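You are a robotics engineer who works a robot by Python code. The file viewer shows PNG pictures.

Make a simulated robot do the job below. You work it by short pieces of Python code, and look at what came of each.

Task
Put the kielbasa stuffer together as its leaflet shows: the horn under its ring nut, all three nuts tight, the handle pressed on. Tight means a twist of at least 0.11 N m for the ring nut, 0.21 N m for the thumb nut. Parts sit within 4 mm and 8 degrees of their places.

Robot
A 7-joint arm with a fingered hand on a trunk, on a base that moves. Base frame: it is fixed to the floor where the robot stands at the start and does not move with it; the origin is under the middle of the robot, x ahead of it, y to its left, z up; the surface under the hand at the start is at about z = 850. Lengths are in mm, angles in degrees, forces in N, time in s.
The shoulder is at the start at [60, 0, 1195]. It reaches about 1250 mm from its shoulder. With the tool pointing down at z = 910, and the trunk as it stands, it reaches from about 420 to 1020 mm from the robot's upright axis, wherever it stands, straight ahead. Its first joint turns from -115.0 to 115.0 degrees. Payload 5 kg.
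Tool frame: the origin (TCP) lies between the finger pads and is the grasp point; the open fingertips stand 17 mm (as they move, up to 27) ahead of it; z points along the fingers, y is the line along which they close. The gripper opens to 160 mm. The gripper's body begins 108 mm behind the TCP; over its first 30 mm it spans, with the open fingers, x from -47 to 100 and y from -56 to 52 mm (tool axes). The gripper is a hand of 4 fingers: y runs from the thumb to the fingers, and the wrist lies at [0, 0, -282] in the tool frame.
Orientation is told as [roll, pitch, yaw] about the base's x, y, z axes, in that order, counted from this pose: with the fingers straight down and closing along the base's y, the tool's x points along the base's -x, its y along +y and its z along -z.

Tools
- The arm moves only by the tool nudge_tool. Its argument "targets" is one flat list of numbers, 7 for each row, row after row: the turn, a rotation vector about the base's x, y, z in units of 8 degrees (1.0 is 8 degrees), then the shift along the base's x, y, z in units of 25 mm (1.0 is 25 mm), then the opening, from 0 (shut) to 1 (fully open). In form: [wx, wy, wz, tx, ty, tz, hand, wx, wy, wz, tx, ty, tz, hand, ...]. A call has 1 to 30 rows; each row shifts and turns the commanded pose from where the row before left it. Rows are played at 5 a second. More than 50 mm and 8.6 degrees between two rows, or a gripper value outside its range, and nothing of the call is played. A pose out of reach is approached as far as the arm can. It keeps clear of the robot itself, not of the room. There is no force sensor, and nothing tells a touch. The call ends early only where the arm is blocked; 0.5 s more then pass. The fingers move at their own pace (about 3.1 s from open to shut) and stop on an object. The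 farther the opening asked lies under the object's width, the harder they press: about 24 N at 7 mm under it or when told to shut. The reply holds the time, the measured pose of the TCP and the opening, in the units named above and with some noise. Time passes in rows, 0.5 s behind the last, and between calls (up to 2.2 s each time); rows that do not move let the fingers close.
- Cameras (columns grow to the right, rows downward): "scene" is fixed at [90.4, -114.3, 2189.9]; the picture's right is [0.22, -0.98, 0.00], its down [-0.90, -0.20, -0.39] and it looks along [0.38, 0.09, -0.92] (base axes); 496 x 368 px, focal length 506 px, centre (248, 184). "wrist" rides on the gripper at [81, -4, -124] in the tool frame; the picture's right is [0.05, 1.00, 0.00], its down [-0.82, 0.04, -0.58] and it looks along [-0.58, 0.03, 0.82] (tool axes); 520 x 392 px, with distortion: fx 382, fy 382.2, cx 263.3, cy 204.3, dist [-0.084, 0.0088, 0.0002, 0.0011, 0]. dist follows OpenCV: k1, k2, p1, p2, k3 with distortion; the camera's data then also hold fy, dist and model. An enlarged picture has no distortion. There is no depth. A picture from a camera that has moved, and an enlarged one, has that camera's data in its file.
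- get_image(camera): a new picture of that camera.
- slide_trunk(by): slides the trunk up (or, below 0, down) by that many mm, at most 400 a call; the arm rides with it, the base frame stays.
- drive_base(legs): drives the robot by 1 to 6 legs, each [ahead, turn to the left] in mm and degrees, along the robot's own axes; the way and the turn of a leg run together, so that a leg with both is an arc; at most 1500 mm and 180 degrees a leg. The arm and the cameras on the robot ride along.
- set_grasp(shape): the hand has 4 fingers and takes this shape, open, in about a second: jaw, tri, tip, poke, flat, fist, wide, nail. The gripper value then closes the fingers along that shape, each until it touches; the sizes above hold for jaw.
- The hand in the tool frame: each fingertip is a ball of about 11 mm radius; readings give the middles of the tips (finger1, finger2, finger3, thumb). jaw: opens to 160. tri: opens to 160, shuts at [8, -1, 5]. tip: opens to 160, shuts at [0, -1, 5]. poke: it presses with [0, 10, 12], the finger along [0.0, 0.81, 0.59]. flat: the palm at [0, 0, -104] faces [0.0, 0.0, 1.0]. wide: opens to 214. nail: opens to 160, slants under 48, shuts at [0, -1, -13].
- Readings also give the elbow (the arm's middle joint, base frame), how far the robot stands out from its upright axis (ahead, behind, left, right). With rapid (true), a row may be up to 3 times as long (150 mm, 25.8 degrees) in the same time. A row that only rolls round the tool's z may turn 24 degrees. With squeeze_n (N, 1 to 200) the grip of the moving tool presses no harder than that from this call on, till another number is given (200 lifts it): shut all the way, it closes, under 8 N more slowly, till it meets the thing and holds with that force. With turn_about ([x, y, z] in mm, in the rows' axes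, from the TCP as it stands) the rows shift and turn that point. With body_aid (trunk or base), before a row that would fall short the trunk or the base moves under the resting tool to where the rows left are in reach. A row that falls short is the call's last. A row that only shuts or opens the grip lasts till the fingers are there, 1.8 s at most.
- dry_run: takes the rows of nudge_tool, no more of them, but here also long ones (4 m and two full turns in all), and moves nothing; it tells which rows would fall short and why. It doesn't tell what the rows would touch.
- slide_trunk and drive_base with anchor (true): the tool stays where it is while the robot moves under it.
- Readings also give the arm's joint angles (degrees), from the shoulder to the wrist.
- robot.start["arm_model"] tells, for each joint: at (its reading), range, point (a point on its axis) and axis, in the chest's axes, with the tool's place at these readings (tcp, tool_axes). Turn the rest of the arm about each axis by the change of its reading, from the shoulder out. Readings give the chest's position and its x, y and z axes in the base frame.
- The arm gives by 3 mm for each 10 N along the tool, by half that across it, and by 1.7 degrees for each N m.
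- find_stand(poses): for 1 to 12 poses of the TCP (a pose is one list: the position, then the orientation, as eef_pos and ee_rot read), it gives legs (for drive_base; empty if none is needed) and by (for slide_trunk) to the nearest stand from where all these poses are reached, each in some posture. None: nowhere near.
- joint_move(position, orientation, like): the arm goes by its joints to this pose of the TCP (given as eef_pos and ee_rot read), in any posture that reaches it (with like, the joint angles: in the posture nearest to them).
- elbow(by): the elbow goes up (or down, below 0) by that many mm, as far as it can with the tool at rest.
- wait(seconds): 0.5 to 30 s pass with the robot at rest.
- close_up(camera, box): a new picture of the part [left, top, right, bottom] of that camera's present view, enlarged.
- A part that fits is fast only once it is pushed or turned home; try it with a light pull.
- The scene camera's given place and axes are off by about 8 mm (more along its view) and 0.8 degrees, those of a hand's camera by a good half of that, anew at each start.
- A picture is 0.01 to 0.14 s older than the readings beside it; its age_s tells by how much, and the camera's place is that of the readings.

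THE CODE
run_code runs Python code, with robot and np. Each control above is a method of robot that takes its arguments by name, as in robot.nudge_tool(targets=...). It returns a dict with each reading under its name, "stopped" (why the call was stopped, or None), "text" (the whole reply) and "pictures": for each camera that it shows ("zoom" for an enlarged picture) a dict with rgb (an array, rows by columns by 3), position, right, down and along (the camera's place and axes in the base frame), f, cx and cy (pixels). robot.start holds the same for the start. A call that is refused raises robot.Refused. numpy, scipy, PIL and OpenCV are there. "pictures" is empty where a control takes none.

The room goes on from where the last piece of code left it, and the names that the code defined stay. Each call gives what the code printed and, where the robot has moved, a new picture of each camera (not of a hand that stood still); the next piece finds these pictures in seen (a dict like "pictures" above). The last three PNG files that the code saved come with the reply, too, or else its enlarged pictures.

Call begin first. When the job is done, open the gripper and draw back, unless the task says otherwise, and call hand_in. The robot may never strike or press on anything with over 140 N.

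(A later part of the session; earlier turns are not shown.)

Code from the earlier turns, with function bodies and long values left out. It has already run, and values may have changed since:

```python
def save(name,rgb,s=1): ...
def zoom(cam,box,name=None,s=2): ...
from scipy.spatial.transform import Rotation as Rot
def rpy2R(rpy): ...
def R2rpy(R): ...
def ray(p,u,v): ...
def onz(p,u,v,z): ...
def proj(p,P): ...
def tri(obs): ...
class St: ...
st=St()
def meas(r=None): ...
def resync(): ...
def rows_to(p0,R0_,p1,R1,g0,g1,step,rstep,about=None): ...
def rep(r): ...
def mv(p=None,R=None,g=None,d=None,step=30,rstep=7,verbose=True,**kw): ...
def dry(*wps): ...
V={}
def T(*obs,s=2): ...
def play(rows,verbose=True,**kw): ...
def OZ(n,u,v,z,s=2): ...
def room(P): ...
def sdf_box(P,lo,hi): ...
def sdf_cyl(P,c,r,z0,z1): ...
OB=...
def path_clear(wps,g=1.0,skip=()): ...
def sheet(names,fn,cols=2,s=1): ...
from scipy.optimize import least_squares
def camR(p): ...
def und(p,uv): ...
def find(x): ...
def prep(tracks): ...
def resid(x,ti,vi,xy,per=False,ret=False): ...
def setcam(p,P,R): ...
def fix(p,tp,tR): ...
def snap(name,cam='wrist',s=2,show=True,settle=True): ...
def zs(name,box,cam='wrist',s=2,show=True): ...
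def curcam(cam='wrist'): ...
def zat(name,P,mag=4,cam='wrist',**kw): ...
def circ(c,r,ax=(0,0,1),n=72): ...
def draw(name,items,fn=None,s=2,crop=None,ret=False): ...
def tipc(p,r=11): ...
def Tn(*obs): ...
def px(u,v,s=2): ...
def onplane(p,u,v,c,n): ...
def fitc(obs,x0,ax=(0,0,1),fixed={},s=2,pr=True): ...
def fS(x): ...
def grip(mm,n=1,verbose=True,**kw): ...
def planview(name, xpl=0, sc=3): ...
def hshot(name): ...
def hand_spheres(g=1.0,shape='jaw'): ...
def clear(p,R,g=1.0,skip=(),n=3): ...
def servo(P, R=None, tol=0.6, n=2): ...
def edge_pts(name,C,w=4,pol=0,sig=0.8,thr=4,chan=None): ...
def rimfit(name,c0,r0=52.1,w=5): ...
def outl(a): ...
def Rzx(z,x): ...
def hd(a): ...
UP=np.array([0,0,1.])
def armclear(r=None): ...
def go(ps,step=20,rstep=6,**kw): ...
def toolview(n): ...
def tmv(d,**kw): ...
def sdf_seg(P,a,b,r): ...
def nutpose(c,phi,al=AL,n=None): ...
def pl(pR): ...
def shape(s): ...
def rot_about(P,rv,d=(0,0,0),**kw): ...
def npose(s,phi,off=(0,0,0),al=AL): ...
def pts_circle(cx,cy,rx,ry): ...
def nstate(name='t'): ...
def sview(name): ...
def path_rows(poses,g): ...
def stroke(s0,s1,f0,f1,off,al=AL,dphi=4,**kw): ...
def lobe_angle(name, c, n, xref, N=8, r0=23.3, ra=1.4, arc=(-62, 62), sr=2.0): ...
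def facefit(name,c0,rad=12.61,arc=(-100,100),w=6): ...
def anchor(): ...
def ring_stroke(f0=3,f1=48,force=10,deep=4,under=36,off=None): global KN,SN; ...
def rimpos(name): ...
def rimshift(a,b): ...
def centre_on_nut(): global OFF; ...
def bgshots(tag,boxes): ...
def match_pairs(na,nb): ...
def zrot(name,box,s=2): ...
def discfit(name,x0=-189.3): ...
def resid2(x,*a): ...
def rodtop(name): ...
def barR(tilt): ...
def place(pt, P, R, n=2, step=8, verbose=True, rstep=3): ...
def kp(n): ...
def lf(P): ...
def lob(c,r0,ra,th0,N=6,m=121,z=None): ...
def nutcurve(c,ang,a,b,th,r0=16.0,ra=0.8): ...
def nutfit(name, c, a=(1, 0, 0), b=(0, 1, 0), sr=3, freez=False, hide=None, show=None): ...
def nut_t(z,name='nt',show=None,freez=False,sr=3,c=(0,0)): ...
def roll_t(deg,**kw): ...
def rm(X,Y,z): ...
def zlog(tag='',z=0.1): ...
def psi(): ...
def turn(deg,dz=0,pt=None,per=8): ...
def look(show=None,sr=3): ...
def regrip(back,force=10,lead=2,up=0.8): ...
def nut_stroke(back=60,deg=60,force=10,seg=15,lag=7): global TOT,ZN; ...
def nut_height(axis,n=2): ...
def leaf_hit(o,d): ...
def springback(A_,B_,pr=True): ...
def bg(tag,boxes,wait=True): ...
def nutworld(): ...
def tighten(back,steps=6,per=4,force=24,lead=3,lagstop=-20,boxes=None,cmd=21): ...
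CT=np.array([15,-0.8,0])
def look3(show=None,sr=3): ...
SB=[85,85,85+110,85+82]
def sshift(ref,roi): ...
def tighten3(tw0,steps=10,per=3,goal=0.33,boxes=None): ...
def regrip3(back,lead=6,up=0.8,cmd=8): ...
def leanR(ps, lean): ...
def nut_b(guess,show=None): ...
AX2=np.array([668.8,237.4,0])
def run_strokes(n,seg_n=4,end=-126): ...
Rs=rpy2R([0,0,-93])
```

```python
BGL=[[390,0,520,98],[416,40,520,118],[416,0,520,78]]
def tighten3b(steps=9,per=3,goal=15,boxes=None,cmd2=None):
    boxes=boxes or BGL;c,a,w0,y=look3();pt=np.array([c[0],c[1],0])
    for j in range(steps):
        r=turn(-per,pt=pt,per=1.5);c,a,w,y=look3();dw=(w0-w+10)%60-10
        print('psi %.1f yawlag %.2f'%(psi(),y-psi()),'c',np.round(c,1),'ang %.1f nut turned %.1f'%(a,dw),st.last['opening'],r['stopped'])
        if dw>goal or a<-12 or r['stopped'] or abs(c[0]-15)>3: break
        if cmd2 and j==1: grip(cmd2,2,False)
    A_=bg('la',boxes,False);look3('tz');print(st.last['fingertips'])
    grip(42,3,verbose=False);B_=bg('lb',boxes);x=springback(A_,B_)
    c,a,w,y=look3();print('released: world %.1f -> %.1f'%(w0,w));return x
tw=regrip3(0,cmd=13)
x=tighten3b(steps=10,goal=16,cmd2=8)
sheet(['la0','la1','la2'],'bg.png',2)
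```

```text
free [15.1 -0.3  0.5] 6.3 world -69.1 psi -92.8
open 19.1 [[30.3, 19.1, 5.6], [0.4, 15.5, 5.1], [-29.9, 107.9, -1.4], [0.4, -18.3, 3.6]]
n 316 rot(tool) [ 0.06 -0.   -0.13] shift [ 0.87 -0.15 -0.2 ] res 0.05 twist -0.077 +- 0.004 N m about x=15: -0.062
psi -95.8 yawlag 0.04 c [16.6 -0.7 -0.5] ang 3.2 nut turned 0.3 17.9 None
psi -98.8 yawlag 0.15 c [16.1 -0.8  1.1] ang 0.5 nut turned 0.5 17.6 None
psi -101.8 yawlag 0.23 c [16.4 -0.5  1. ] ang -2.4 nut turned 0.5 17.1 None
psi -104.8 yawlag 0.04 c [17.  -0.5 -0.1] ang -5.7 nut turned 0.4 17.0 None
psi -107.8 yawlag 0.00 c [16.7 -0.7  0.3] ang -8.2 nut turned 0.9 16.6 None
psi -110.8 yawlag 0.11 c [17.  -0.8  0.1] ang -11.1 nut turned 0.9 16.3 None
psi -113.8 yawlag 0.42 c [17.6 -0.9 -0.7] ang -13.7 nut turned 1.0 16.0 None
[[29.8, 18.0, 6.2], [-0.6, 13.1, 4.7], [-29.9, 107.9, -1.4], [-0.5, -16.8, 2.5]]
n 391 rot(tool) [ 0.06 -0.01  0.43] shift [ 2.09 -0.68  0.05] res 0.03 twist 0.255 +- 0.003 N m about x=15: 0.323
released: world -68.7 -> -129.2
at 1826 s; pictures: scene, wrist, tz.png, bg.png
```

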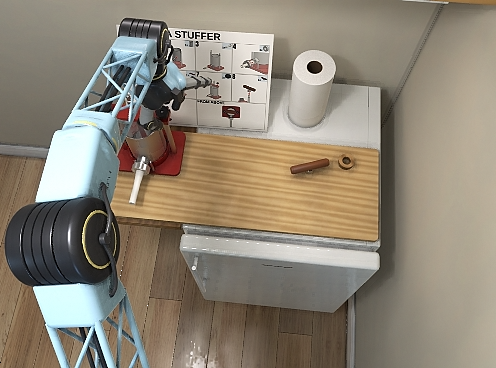

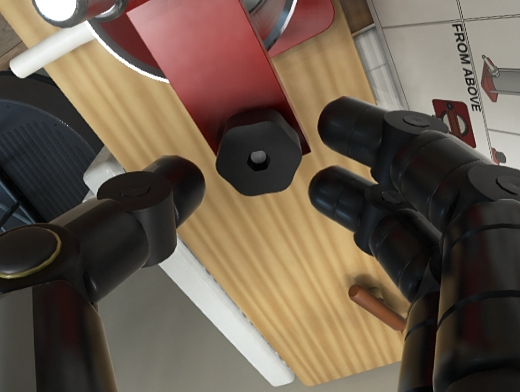

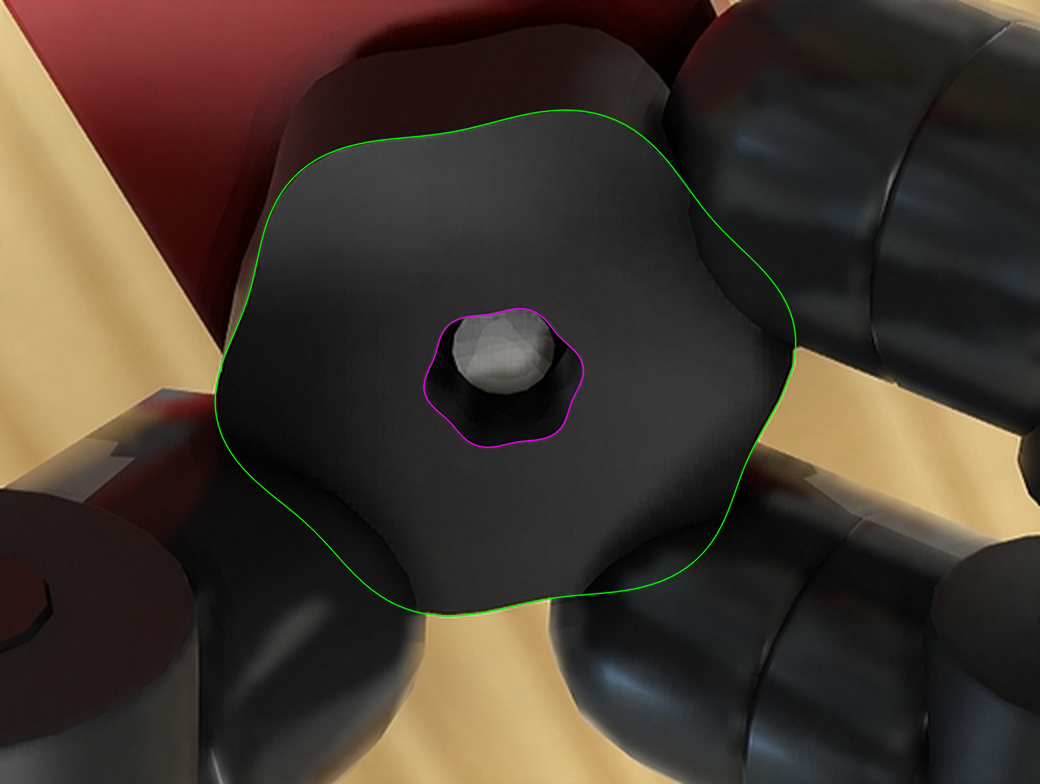

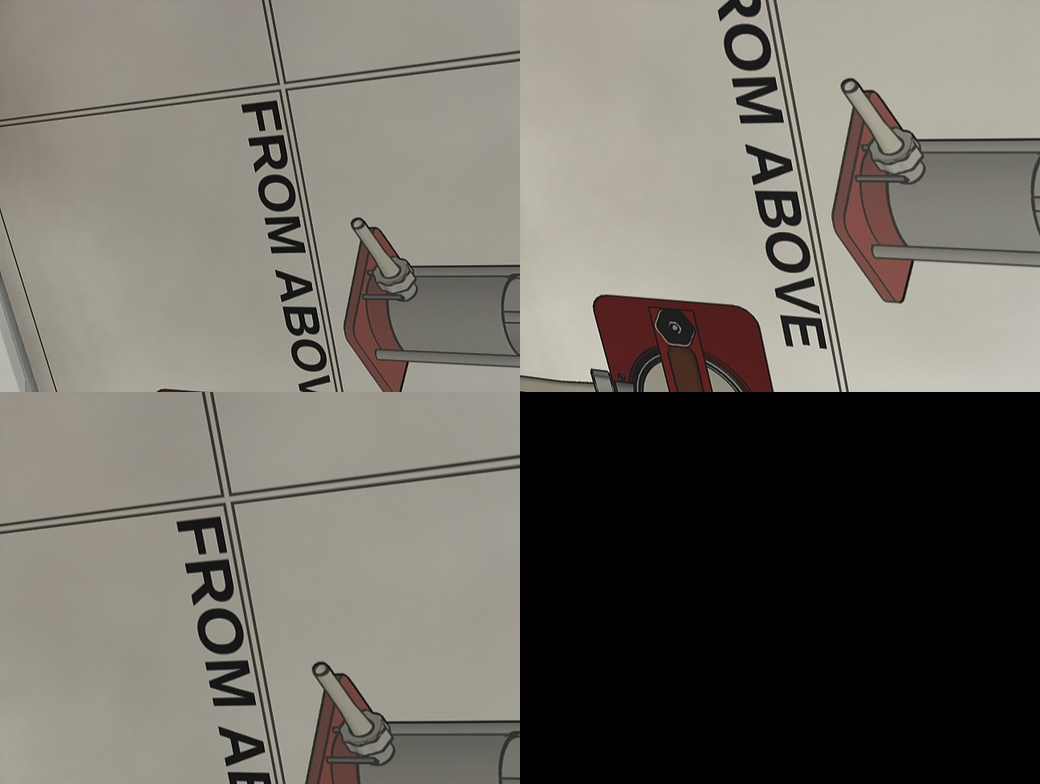

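```python
CT=np.array([14.6,-0.8,0])
BGL=[[390,0,520,98],[416,30,520,108],[416,0,520,78]]
tw=regrip3(15,lead=1,up=1.3,cmd=8)
x=tighten3b(steps=10,goal=14)
```

```text
free [14.1 -0.4  2.6] 0.7 world -69.2 psi -98.4
open 17.0 [[30.1, 18.4, 5.7], [-0.3, 17.3, 5.8], [-30.1, 95.8, 3.4], [0.6, -20.5, 4.8]]
n 210 rot(tool) [ 0.05 -0.   -0.2 ] shift [ 0.6  -0.01 -0.68] res 0.04 twist -0.120 +- 0.006 N m about x=15: -0.119
psi -101.4 yawlag 0.10 c [15.  -0.6  1.3] ang -2.7 nut turned -0.3 16.3 None
psi -104.4 yawlag -0.01 c [15.2 -0.8  1.3] ang -5.3 nut turned 0.3 16.3 None
psi -107.4 yawlag 0.09 c [15.5 -0.9  0.9] ang -7.8 nut turned 0.7 15.8 None
psi -110.4 yawlag 0.49 c [15.4 -0.8  1.8] ang -10.1 nut turned 0.9 15.3 None
psi -113.4 yawlag 0.35 c [16.1 -1.1  1.3] ang -13.4 nut turned 0.8 15.0 None
[[30.0, 17.3, 6.9], [-0.2, 14.5, 4.9], [-29.5, 95.5, 5.1], [0.1, -17.8, 2.9]]
n 362 rot(tool) [0.1  0.04 0.31] shift [ 1.21 -0.22 -2.02] res 0.03 twist 0.181 +- 0.003 N m about x=15: 0.203
released: world -68.8 -> -129.3
at 1840 s; pictures: scene, wrist, tz.png
```

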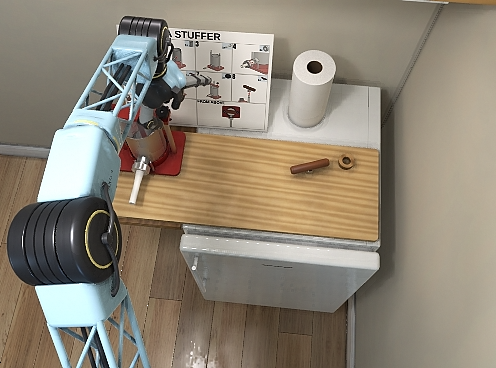

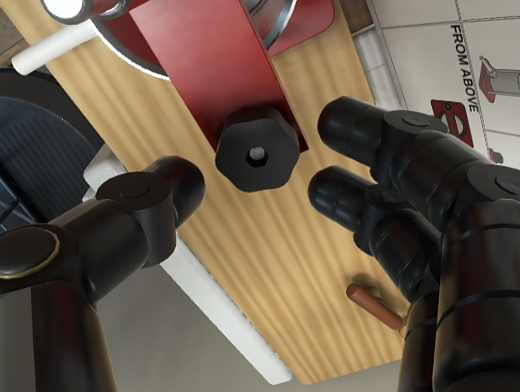

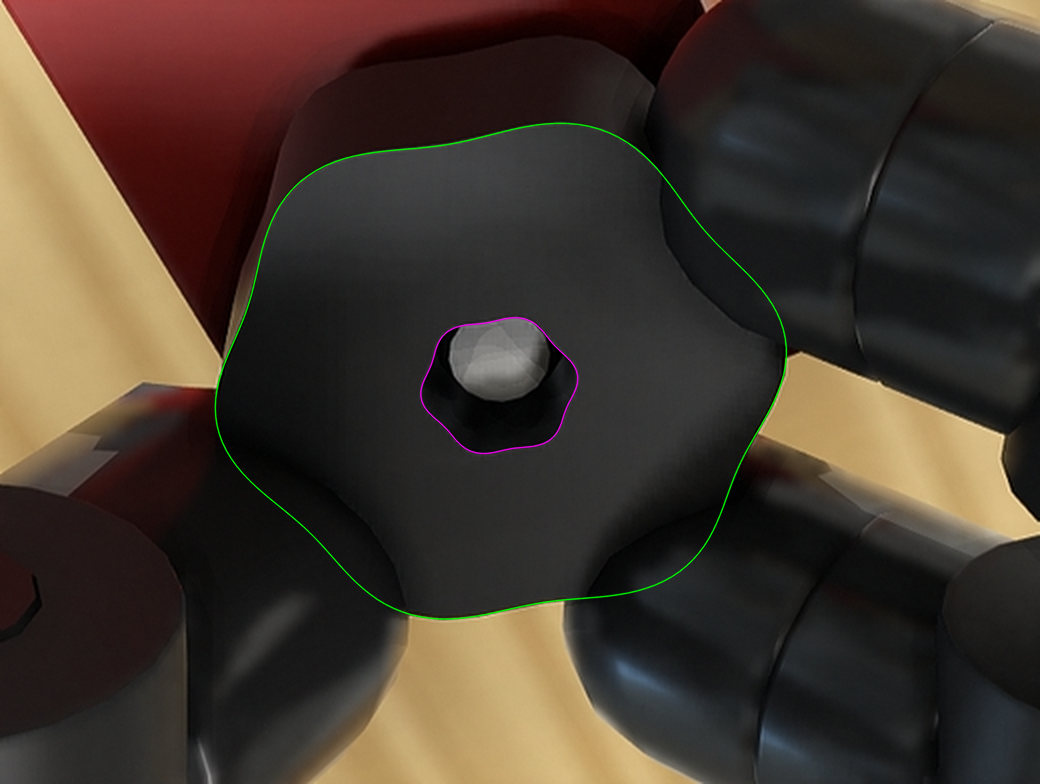

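```python
CT=np.array([15.8,-0.8,0])
def tighten3c(steps=12,per=3,goal=8,boxes=None):
    boxes=boxes or BGL;c,a,w0,y=look3();pt=np.array([c[0],c[1],0])
    for j in range(steps):
        r=turn(-per,pt=pt,per=1.5);A_=bg('la',boxes[:2],False);c,a,w,y=look3();dw=(w0-w+10)%60-10
        print('psi %.1f yawlag %.2f %.2f'%(psi(),y-psi(),r['ee_rot'][2]-psi()),'c',np.round(c,1),'ang %.1f nut turned %.1f'%(a,dw),st.last['opening'],np.array(r['fingertips'])[[0,1,3],1:].tolist(),r['stopped'])
        if dw>goal or a<-24 or r['stopped'] or abs(c[0]-15.8)>3.2 or psi()<-132: break
    look3('tz')
    grip(42,3,verbose=False);B_=bg('lb',boxes[:2]);x=springback(A_,B_)
    c,a,w,y=look3();print('released: world %.1f -> %.1f'%(w0,w));return x
tw=regrip3(20,lead=7,up=0.9,cmd=6)
x=tighten3c()
```

```text
free [15.4 -0.2  0.3] 6.7 world -69.2 psi -92.3
open 16.2 [[29.0, 18.8, 6.0], [0.4, 15.8, 4.7], [-29.6, 95.3, 3.5], [0.4, -19.8, 3.7]]
n 365 rot(tool) [ 0.07 -0.05 -0.12] shift [ 0.66 -0.44 -0.29] res 0.04 twist -0.070 +- 0.003 N m about x=15: -0.026
psi -95.3 yawlag -0.11 -0.13 c [16.2 -0.7  0.3] ang 3.7 nut turned -0.1 16.0 [[18.8, 6.0], [15.8, 4.7], [-18.8, 2.7]] None
psi -98.3 yawlag -0.20 -0.23 c [17.1 -0.7 -0.8] ang 0.9 nut turned 0.2 15.5 [[18.6, 5.7], [16.2, 6.0], [-18.8, 2.7]] None
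psi -101.3 yawlag -0.20 -0.23 c [17.  -0.9 -0.3] ang -2.0 nut turned 0.2 15.6 [[18.6, 5.7], [14.3, 5.8], [-18.8, 2.7]] None
psi -104.3 yawlag -0.17 -0.13 c [17.4 -0.8 -0.7] ang -5.0 nut turned 0.3 15.5 [[18.6, 5.7], [14.0, 5.9], [-17.5, 3.3]] None
psi -107.3 yawlag -0.04 -0.03 c [17.  -0.9  0.4] ang -7.6 nut turned 0.6 15.2 [[18.6, 5.7], [12.9, 4.2], [-17.5, 3.3]] None
psi -110.3 yawlag 0.07 -0.03 c [17.3 -1.1 -0.1] ang -10.4 nut turned 0.6 15.0 [[17.0, 7.0], [12.9, 4.2], [-17.5, 3.3]] None
psi -113.3 yawlag 0.19 0.17 c [17.3 -1.2  0.3] ang -12.8 nut turned 1.1 14.7 [[17.0, 7.0], [12.5, 4.0], [-17.4, 2.7]] None
psi -116.3 yawlag 0.22 0.17 c [17.7 -1.5 -0.6] ang -15.8 nut turned 1.1 14.6 [[17.0, 7.0], [12.5, 4.0], [-17.4, 2.7]] None
psi -119.3 yawlag 0.23 0.27 c [17.5 -1.6  0.2] ang -16.5 nut turned 3.3 14.3 [[17.0, 7.0], [12.5, 4.0], [-17.4, 2.7]] None
psi -122.3 yawlag 0.45 0.47 c [17.8 -1.6 -0.1] ang -17.5 nut turned 5.1 14.3 [[17.0, 7.0], [12.5, 4.0], [-17.4, 2.7]] None
psi -125.3 yawlag 0.37 0.47 c [17.9 -1.8 -0.2] ang -18.4 nut turned 7.3 14.0 [[17.0, 7.0], [12.5, 4.0], [-17.4, 2.7]] None
psi -128.3 yawlag 0.43 0.37 c [18.1 -1.9 -0.6] ang -19.2 nut turned 9.4 13.9 [[17.0, 7.0], [11.9, 4.6], [-17.4, 2.7]] None
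n 180 rot(tool) [0.05 0.01 0.73] shift [ 1.72 -1.03 -0.74] res 0.04 twist 0.430 +- 0.009 N m about x=15: 0.533
released: world -69.2 -> -138.9
at 1859 s; pictures: scene, wrist, tz.png
```

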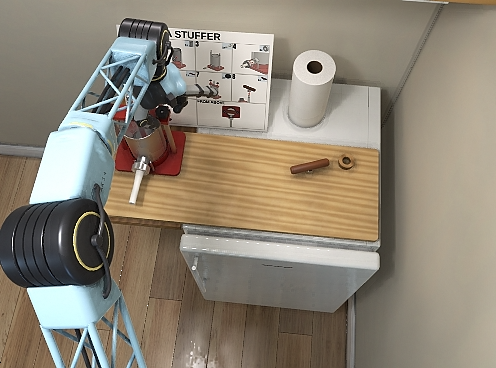

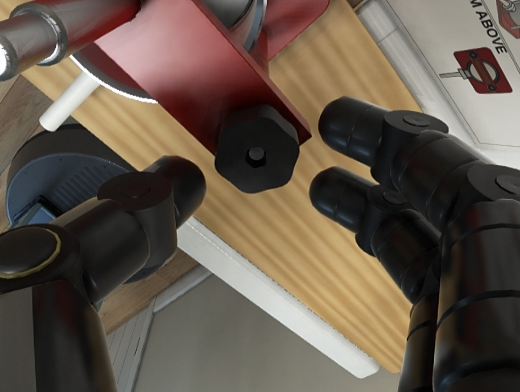

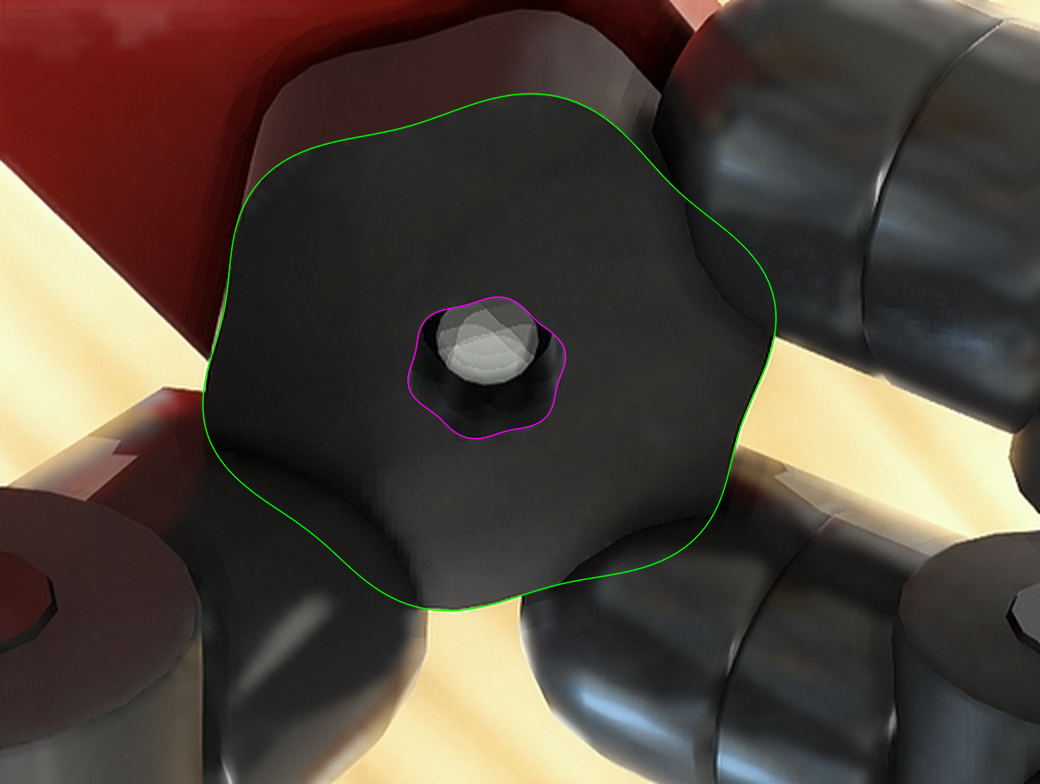

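```python
anchor();turn(35,pt=CT,per=10);mv(d=[0,0,20],step=7);print(armclear())
OB['nR']=lambda P:sdf_cyl(P,AX2,17,1094,1114)
go([([660,100,1133],[0,0,-90]),([660,-40,1060],[0,0,-90])],step=20)
shape('jaw');grip(70,3,squeeze_n=24)
snap('h0')
go([([680,-150,990],[0,0,-67])],step=20)
snap('h1')
zs('hs',[275,135,275+100,135+74],'scene')
```

```text
t=1862.2 pos [ 668.6  221.6 1134.8] rot [ -0.2   0.1 -93.3] open 43.8 | err [-0.08 -0.36  1.18] [0.05 0.13 0.05] | stop None
[(26, 'shelf'), (202, 'rod'), (252, 'postR')]
t=1864.1 pos [ 660.    99.5 1131.3] rot [  0.1   0.3 -90.1] open 43.8 | err [ 0.  -0.5 -1.7] [ 0.3 -0.1 -0.1] | stop None
    elbow [223.5, 105.4, 1561.0] [-20.1, 39.0, -20.5, 76.9, 14.3, 66.5, -2.0] [(42, 'shelf'), (260, 'rod'), (268, 'nR')]
t=1866.1 pos [ 659.5  -40.  1060.7] rot [  0.    0.3 -90.1] open 43.8 | err [-0.5  0.   0.7] [ 0.3 -0.  -0.1] | stop None
    elbow [251.3, 46.4, 1540.7] [-10.3, 42.0, -20.8, 81.4, 16.4, 59.6, -14.0] [(110, 'shelf'), (273, 'towel'), (293, 'nR')]
open 68.9 [[29.9, 44.8, 5.8], [0.4, 44.8, 7.7], [-29.9, 44.8, 6.2], [0.1, -46.7, 3.2]]
t=1872.2 pos [ 679.8 -151.1  988.7] rot [  0.4   0.1 -67.1] open 69.3 | err [-0.2 -1.1 -1.3] [ 0.25 -0.33 -0.1 ] | stop None
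    elbow [288.9, -29.5, 1491.7] [2.3, 48.6, -13.8, 77.0, 12.8, 55.7, -42.1] [(166, 'shelf'), (201, 'towel'), (242, 'rwall')]
at 1873 s; pictures: scene, wrist, h0.png, h1.png, hs.png
```

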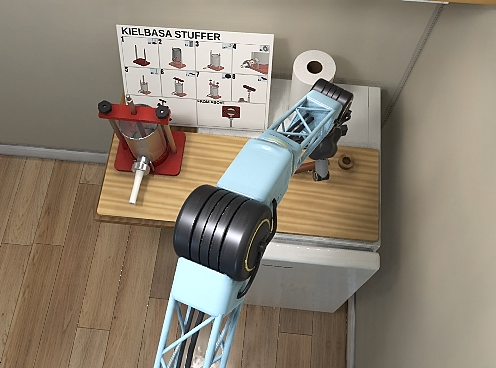

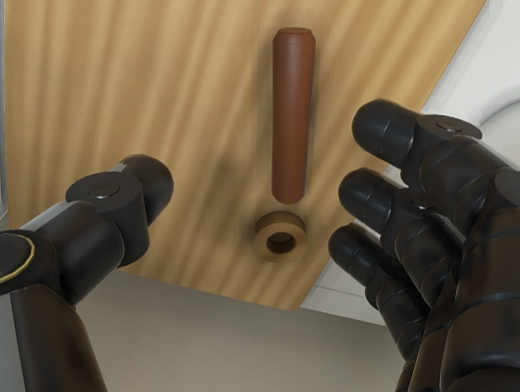

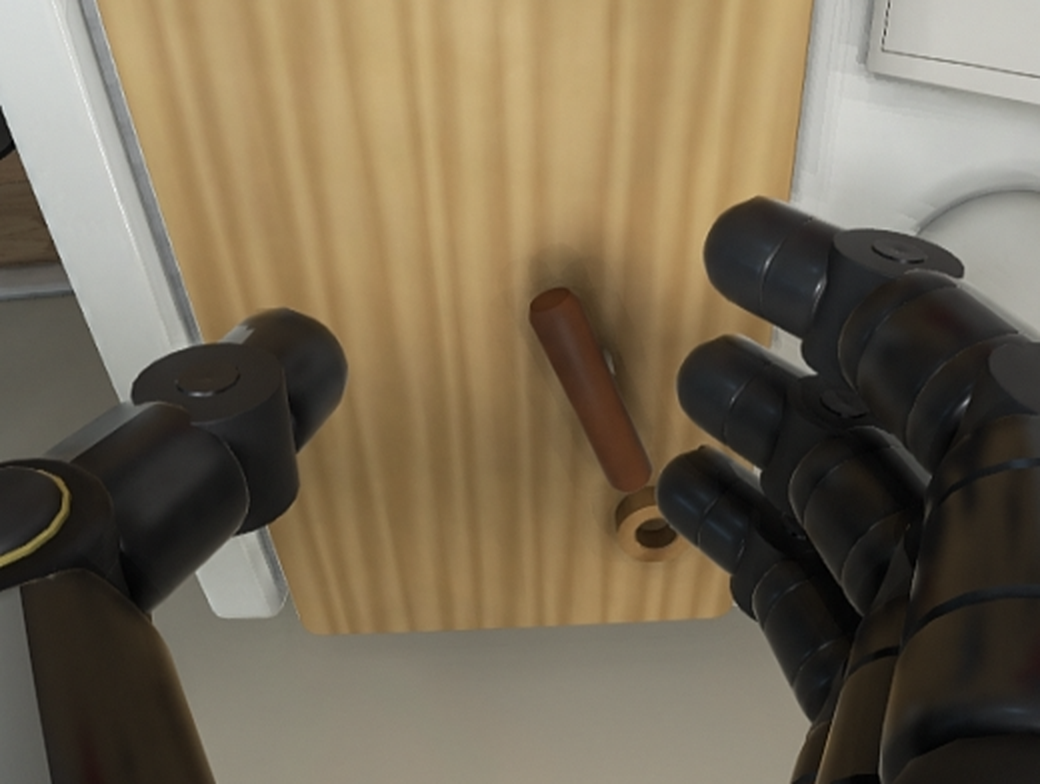

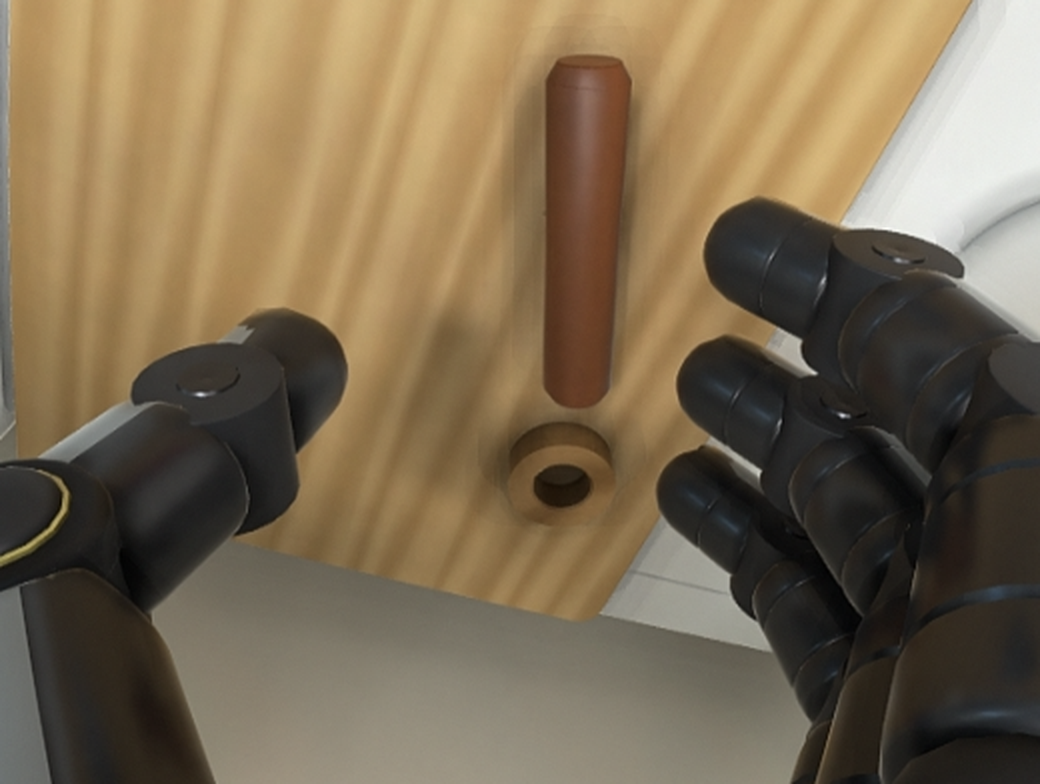

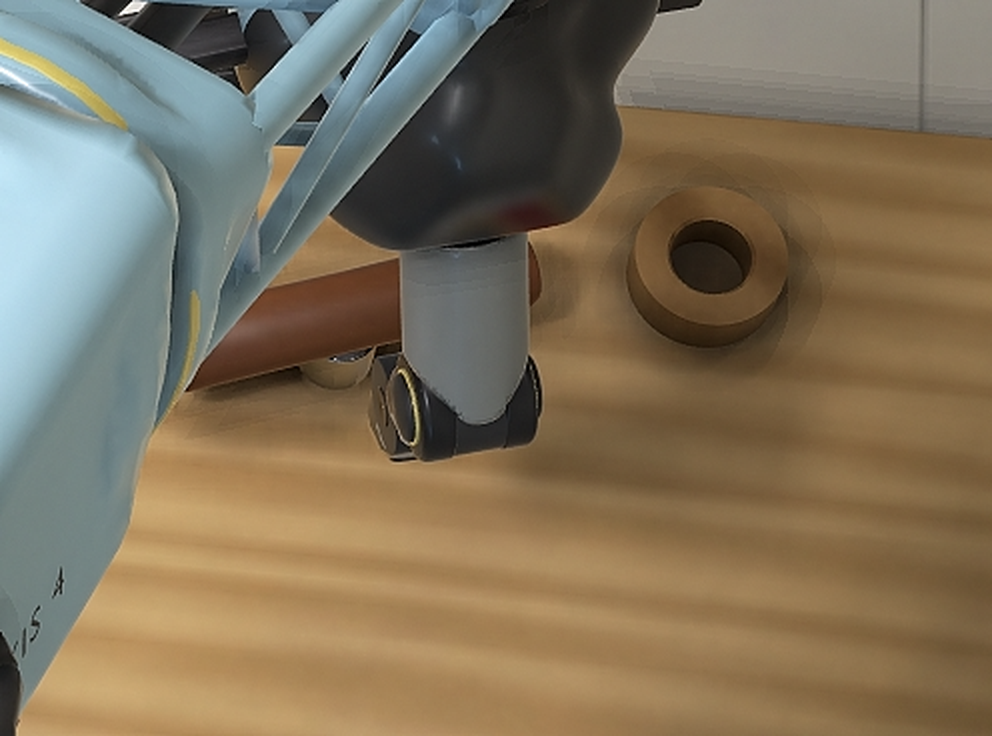

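```python
zs('h1z',[215,15,215+260,15+196],show=False)
HC=np.array([715,-157,897.])
Rv=rpy2R([0,0,23]);Rv=Rv@Rot.from_rotvec([0,-15,0],degrees=True).as_matrix()
pv=HC-hd(23)*85;pv[2]=925
print(np.round(-Rv[:,2],2));wps=[([650,-180,990],[0,0,-20]),(pv+[0,0,50],Rv),(pv,Rv)];dry(*wps);path_clear(wps,0.44)
ok=go(wps,step=20,rstep=8)
snap('h2');zat('h2z',HC-[0,0,10],2.5);zs('hs',[275,135,275+100,135+74],'scene')
```

```text
[-0.24 -0.1   0.97]
every row is in reach
fingertips at the last pose, as now bent (base frame): [[595.0, -159.0, 911.0], [621.0, -148.0, 918.0], [648.0, -137.0, 927.0], [657.0, -233.0, 921.0]]
[ 650. -180.  990.] [(64, 'handle', 11), (88, 'towel', 8), (107, 'board', 16)]
[ 636.76 -190.21  975.  ] [(66, 'handle', 6), (84, 'board', 16), (103, 'holder', 21)]
[ 636.76 -190.21  925.  ] [(34, 'board', 16), (41, 'handle', 6), (70, 'holder', 21)]
t=1874.4 pos [ 650.7 -179.   988.9] rot [  0.4   0.  -20.1] open 69.3 | err [ 0.7  1.  -1.1] [ 0.38 -0.14 -0.1 ] | stop None
    elbow [268.6, -78.1, 1514.7] [10.9, 45.5, -3.5, 81.6, 3.5, 52.8, -85.7] [(180, 'shelf'), (217, 'rwall'), (225, 'towel')]
t=1876.1 pos [ 638.8 -188.8  974.8] rot [ -0.1 -14.8  22.8] open 69.4 | err [ 2.04  1.41 -0.2 ] [-0.17  0.15 -0.23] | stop None
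    elbow [217.2, -163.7, 1541.0] [28.2, 41.8, 15.3, 94.5, -0.9, 33.3, -130.1] [(190, 'rwall'), (246, 'shelf'), (279, 'towel')]
t=1877.2 pos [ 635.9 -192.   925.3] rot [  0.  -14.8  22.8] open 69.4 | err [-0.86 -1.79  0.3 ] [-0.08  0.18 -0.2 ] | stop None
    elbow [234.4, -172.8, 1517.4] [27.7, 45.6, 14.4, 94.8, -0.9, 29.2, -131.0] [(187, 'rwall'), (261, 'towel'), (274, 'handle')]
at 1878 s; pictures: scene, wrist, h2.png, h2z.png, hs.png
```

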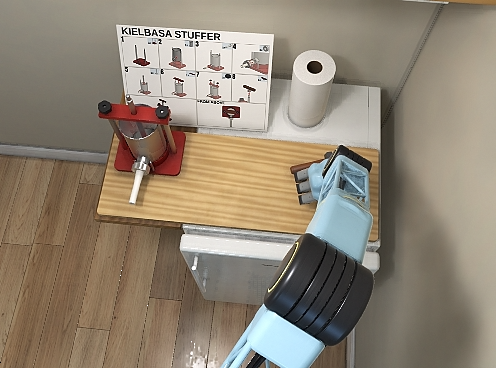

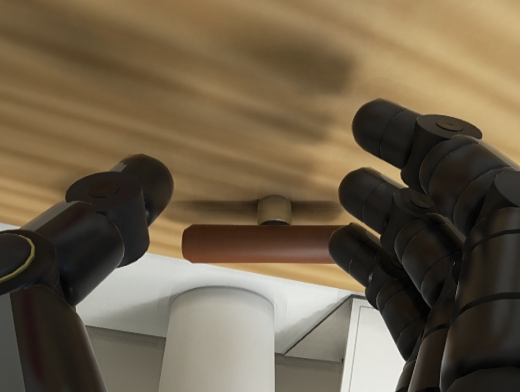

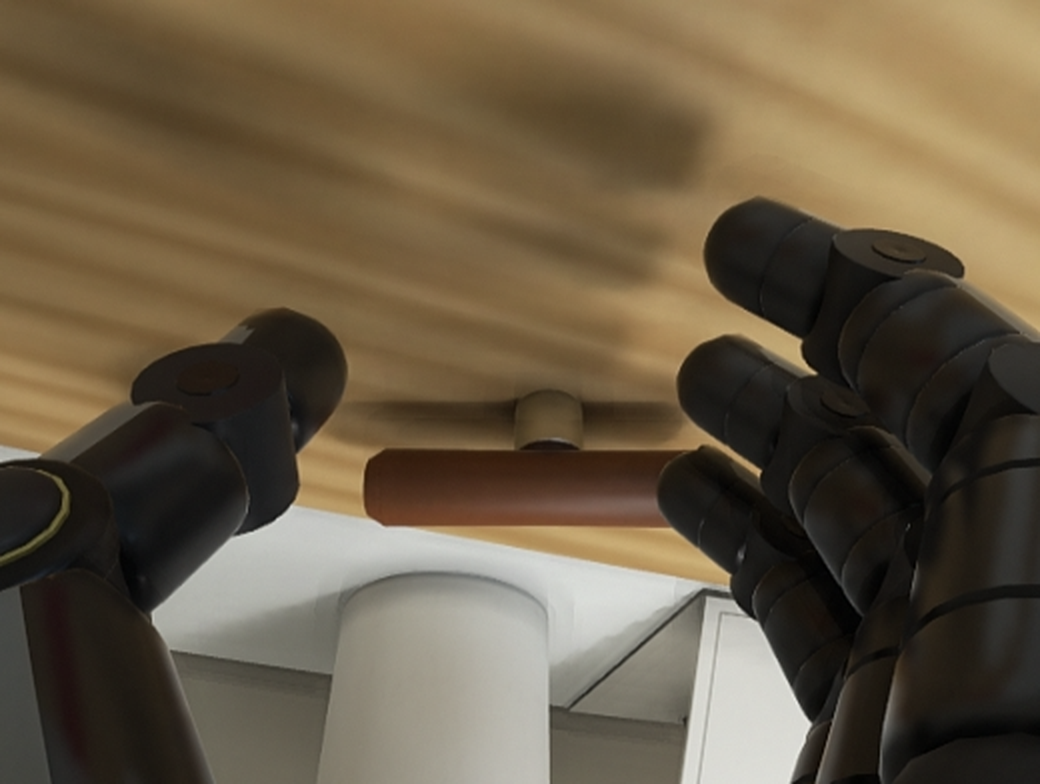

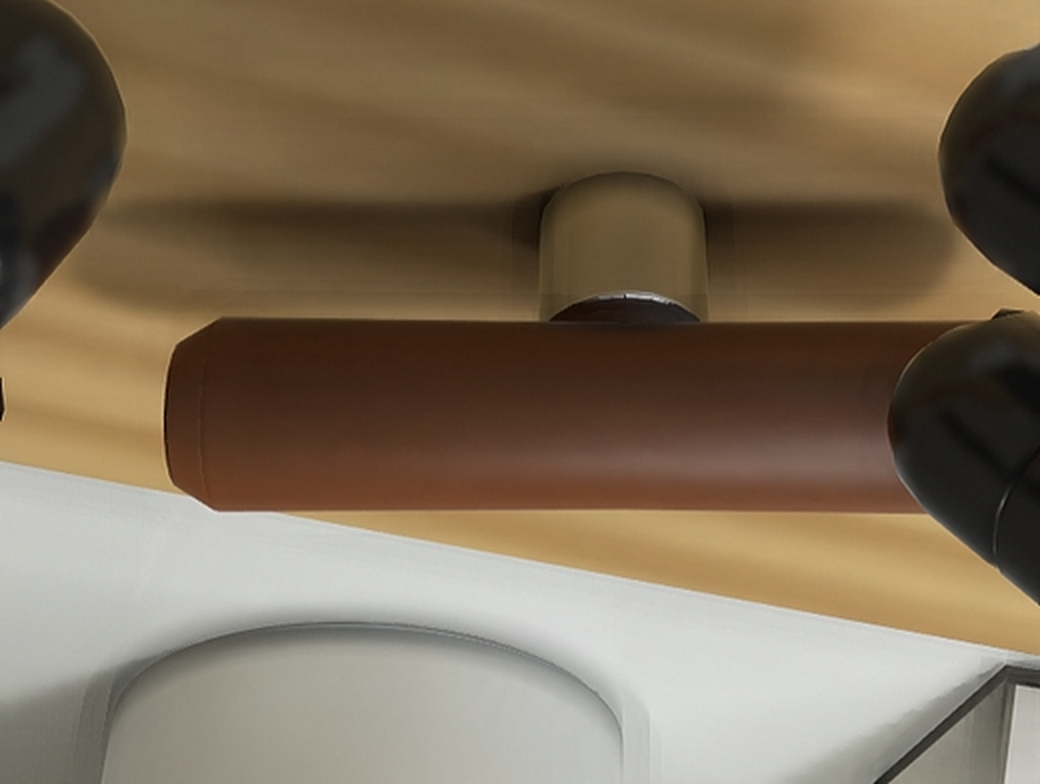

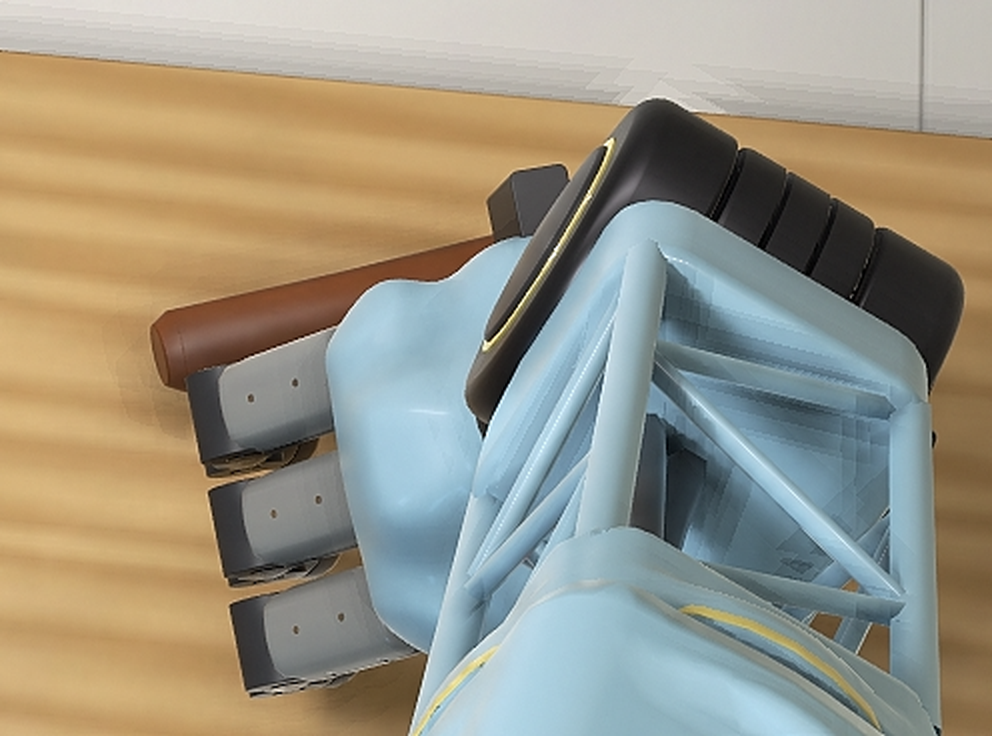

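```python
SIL=[('h2z',[(230,317),(500,320),(950,322),(230,511),(560,510),(900,514)]),('h1',[(546,100),(545,230),(544,380),(630,100),(621,230),(609,380)]),('h0',[(535,335),(570,405),(605,470),(583,315),(617,390),(650,460)])]
def linedist(o,d,c,u):
    n=np.cross(d,u);return abs((c-o)@n)/np.linalg.norm(n)
def f_(x):
    c=np.array([715,-157,x[1]])+hd(23)*x[0];u=hd(x[2]);return [linedist(*ray(V[n],*px(a,b,2)),c,u)-x[3] for n,pts in SIL for a,b in pts]
r=least_squares(f_,[0,897,113,12]);print(r.x,np.round(r.fun,1))
HA=np.array([715,-157,r.x[1]])+hd(23)*r.x[0];HU=hd(r.x[2]);HRAD=r.x[3]
S=fitc([('h2z',[(620,171),(580,180),(545,203),(660,178),(700,203)])],[715,-157,865.5,10],fixed={2:865.5})
def f_(x): return [linedist(*ray(V['h2z'],*px(a,b,2)),HA+HU*x[0],UP)-x[1] for a,b in [(540,260),(707,260),(540,300),(708,300)]]
r=least_squares(f_,[0,10]);print('socket',HA+HU*r.x[0],r.x);HS=HA+HU*r.x[0];RS=r.x[1]
print(fitc([('h2z',[(625,293),(580,301),(670,301)])],[*HS[:2],884,RS],fixed={0:HS[0],1:HS[1],3:RS}),fitc([('h2z',[(620,171),(580,180),(660,178)])],[*HS[:2],865,RS],fixed={0:HS[0],1:HS[1],3:RS}))
def hcirc(s,r_): return circ(HS+HU*s,r_,HU)
for n in ('h2z','h1'): draw(n,[hcirc(55,HRAD-2.5),hcirc(-55,HRAD-2.5),hcirc(51,HRAD),hcirc(-51,HRAD),circ([*HS[:2],865.5],RS)])
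```

```text
[ -8.85 897.31 116.97  11.45] [ 0.7  0.3  0.1  0.2 -0.   0.4 -0.6 -0.4 -0.2  1.   0.6 -0.4  0.6  0.4 -0.9 -1.  -0.8  0.1]
[ 702.83 -147.51  865.5    11.58] rms 0.08
socket [ 4881.93 -8364.11   897.31] [-9204.95  9201.71]
[ 4881.93 -8364.11   583.53  9201.71] rms 452.77
[ 4881.93 -8364.11   521.1   9201.71] rms 410.42
[ 4881.93 -8364.11   583.53  9201.71] [ 4881.93 -8364.11   521.1   9201.71]
at 1878 s; pictures: h2z.png, h1.png
```

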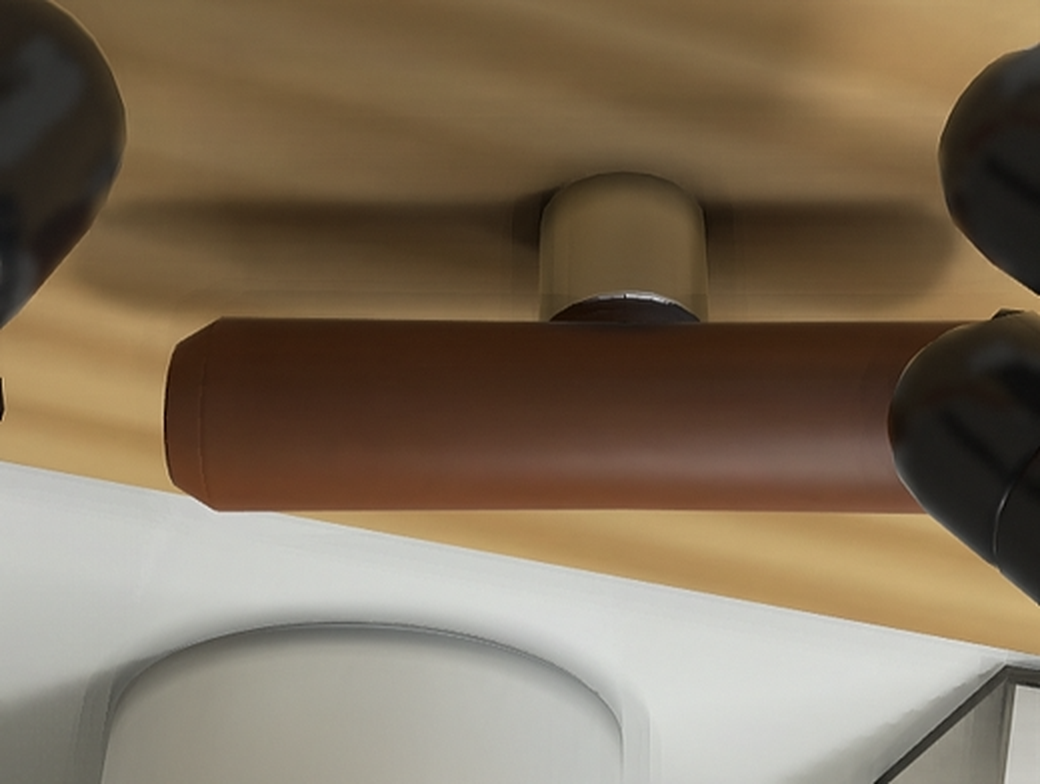

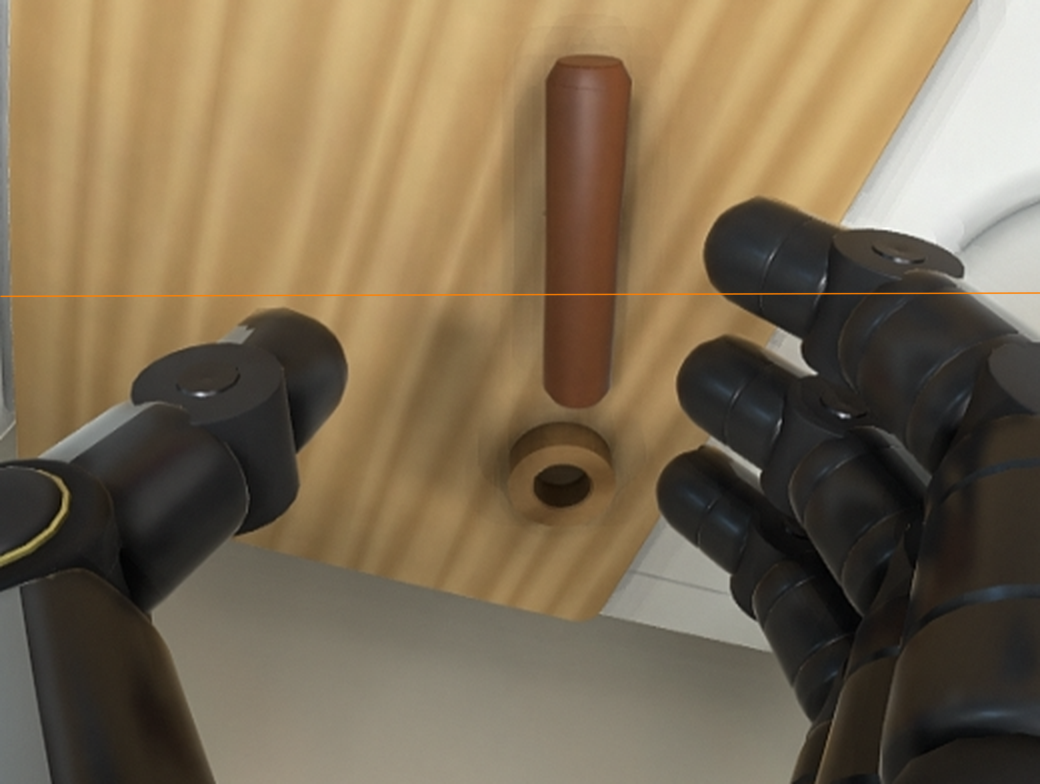

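```python
def f_(x):
    c=np.array([702,-148,x[1]])+hd(27)*x[0];u=hd(x[2])+[0,0,x[4]];return [linedist(*ray(V[n],*px(a,b,2)),c,u)-x[3] for n,pts in SIL for a,b in pts]
r=least_squares(f_,[0,897,117,11.5,0]);print(r.x,np.round(r.fun,1))
HA=np.array([702,-148,r.x[1]])+hd(27)*r.x[0];HU=hd(r.x[2]);HRAD=r.x[3]
def f_(x): return [linedist(*ray(V['h2z'],*px(a,b,2)),HA+HU*x[0],UP)-x[1] for a,b in [(540,260),(707,260),(540,300),(708,300)]]
r=least_squares(f_,[0,10],bounds=([-8,5],[8,15]));print('socket',HA+HU*r.x[0],r.x);HS=HA+HU*r.x[0];RS=r.x[1]
fitc([('h2z',[(625,293),(580,301),(670,301)])],[*HS[:2],884,RS],fixed={0:HS[0],1:HS[1],3:RS});fitc([('h2z',[(620,171),(580,180),(660,178)])],[*HS[:2],865,RS],fixed={0:HS[0],1:HS[1],3:RS})
for n in ('h2z','h1','hs'): draw(n,[hcirc(55,HRAD-2.5),hcirc(-55,HRAD-2.5),hcirc(51,HRAD),hcirc(-51,HRAD),circ([*HS[:2],865.5],RS)])
```

```text
[ -1.32 897.39 117.09  11.45   0.01] [ 0.3  0.3  0.5  0.6 -0.   0.  -0.6 -0.4 -0.1  1.   0.6 -0.4  0.4  0.4 -0.7 -0.9 -0.8 -0.1]
socket [ 700.76 -148.48  897.39] [ 0.14 10.88]
[ 700.76 -148.48  886.66   10.88] rms 0.03
[ 700.76 -148.48  866.86   10.88] rms 0.09
at 1878 s; pictures: h2z.png, h1.png, hs.png
```

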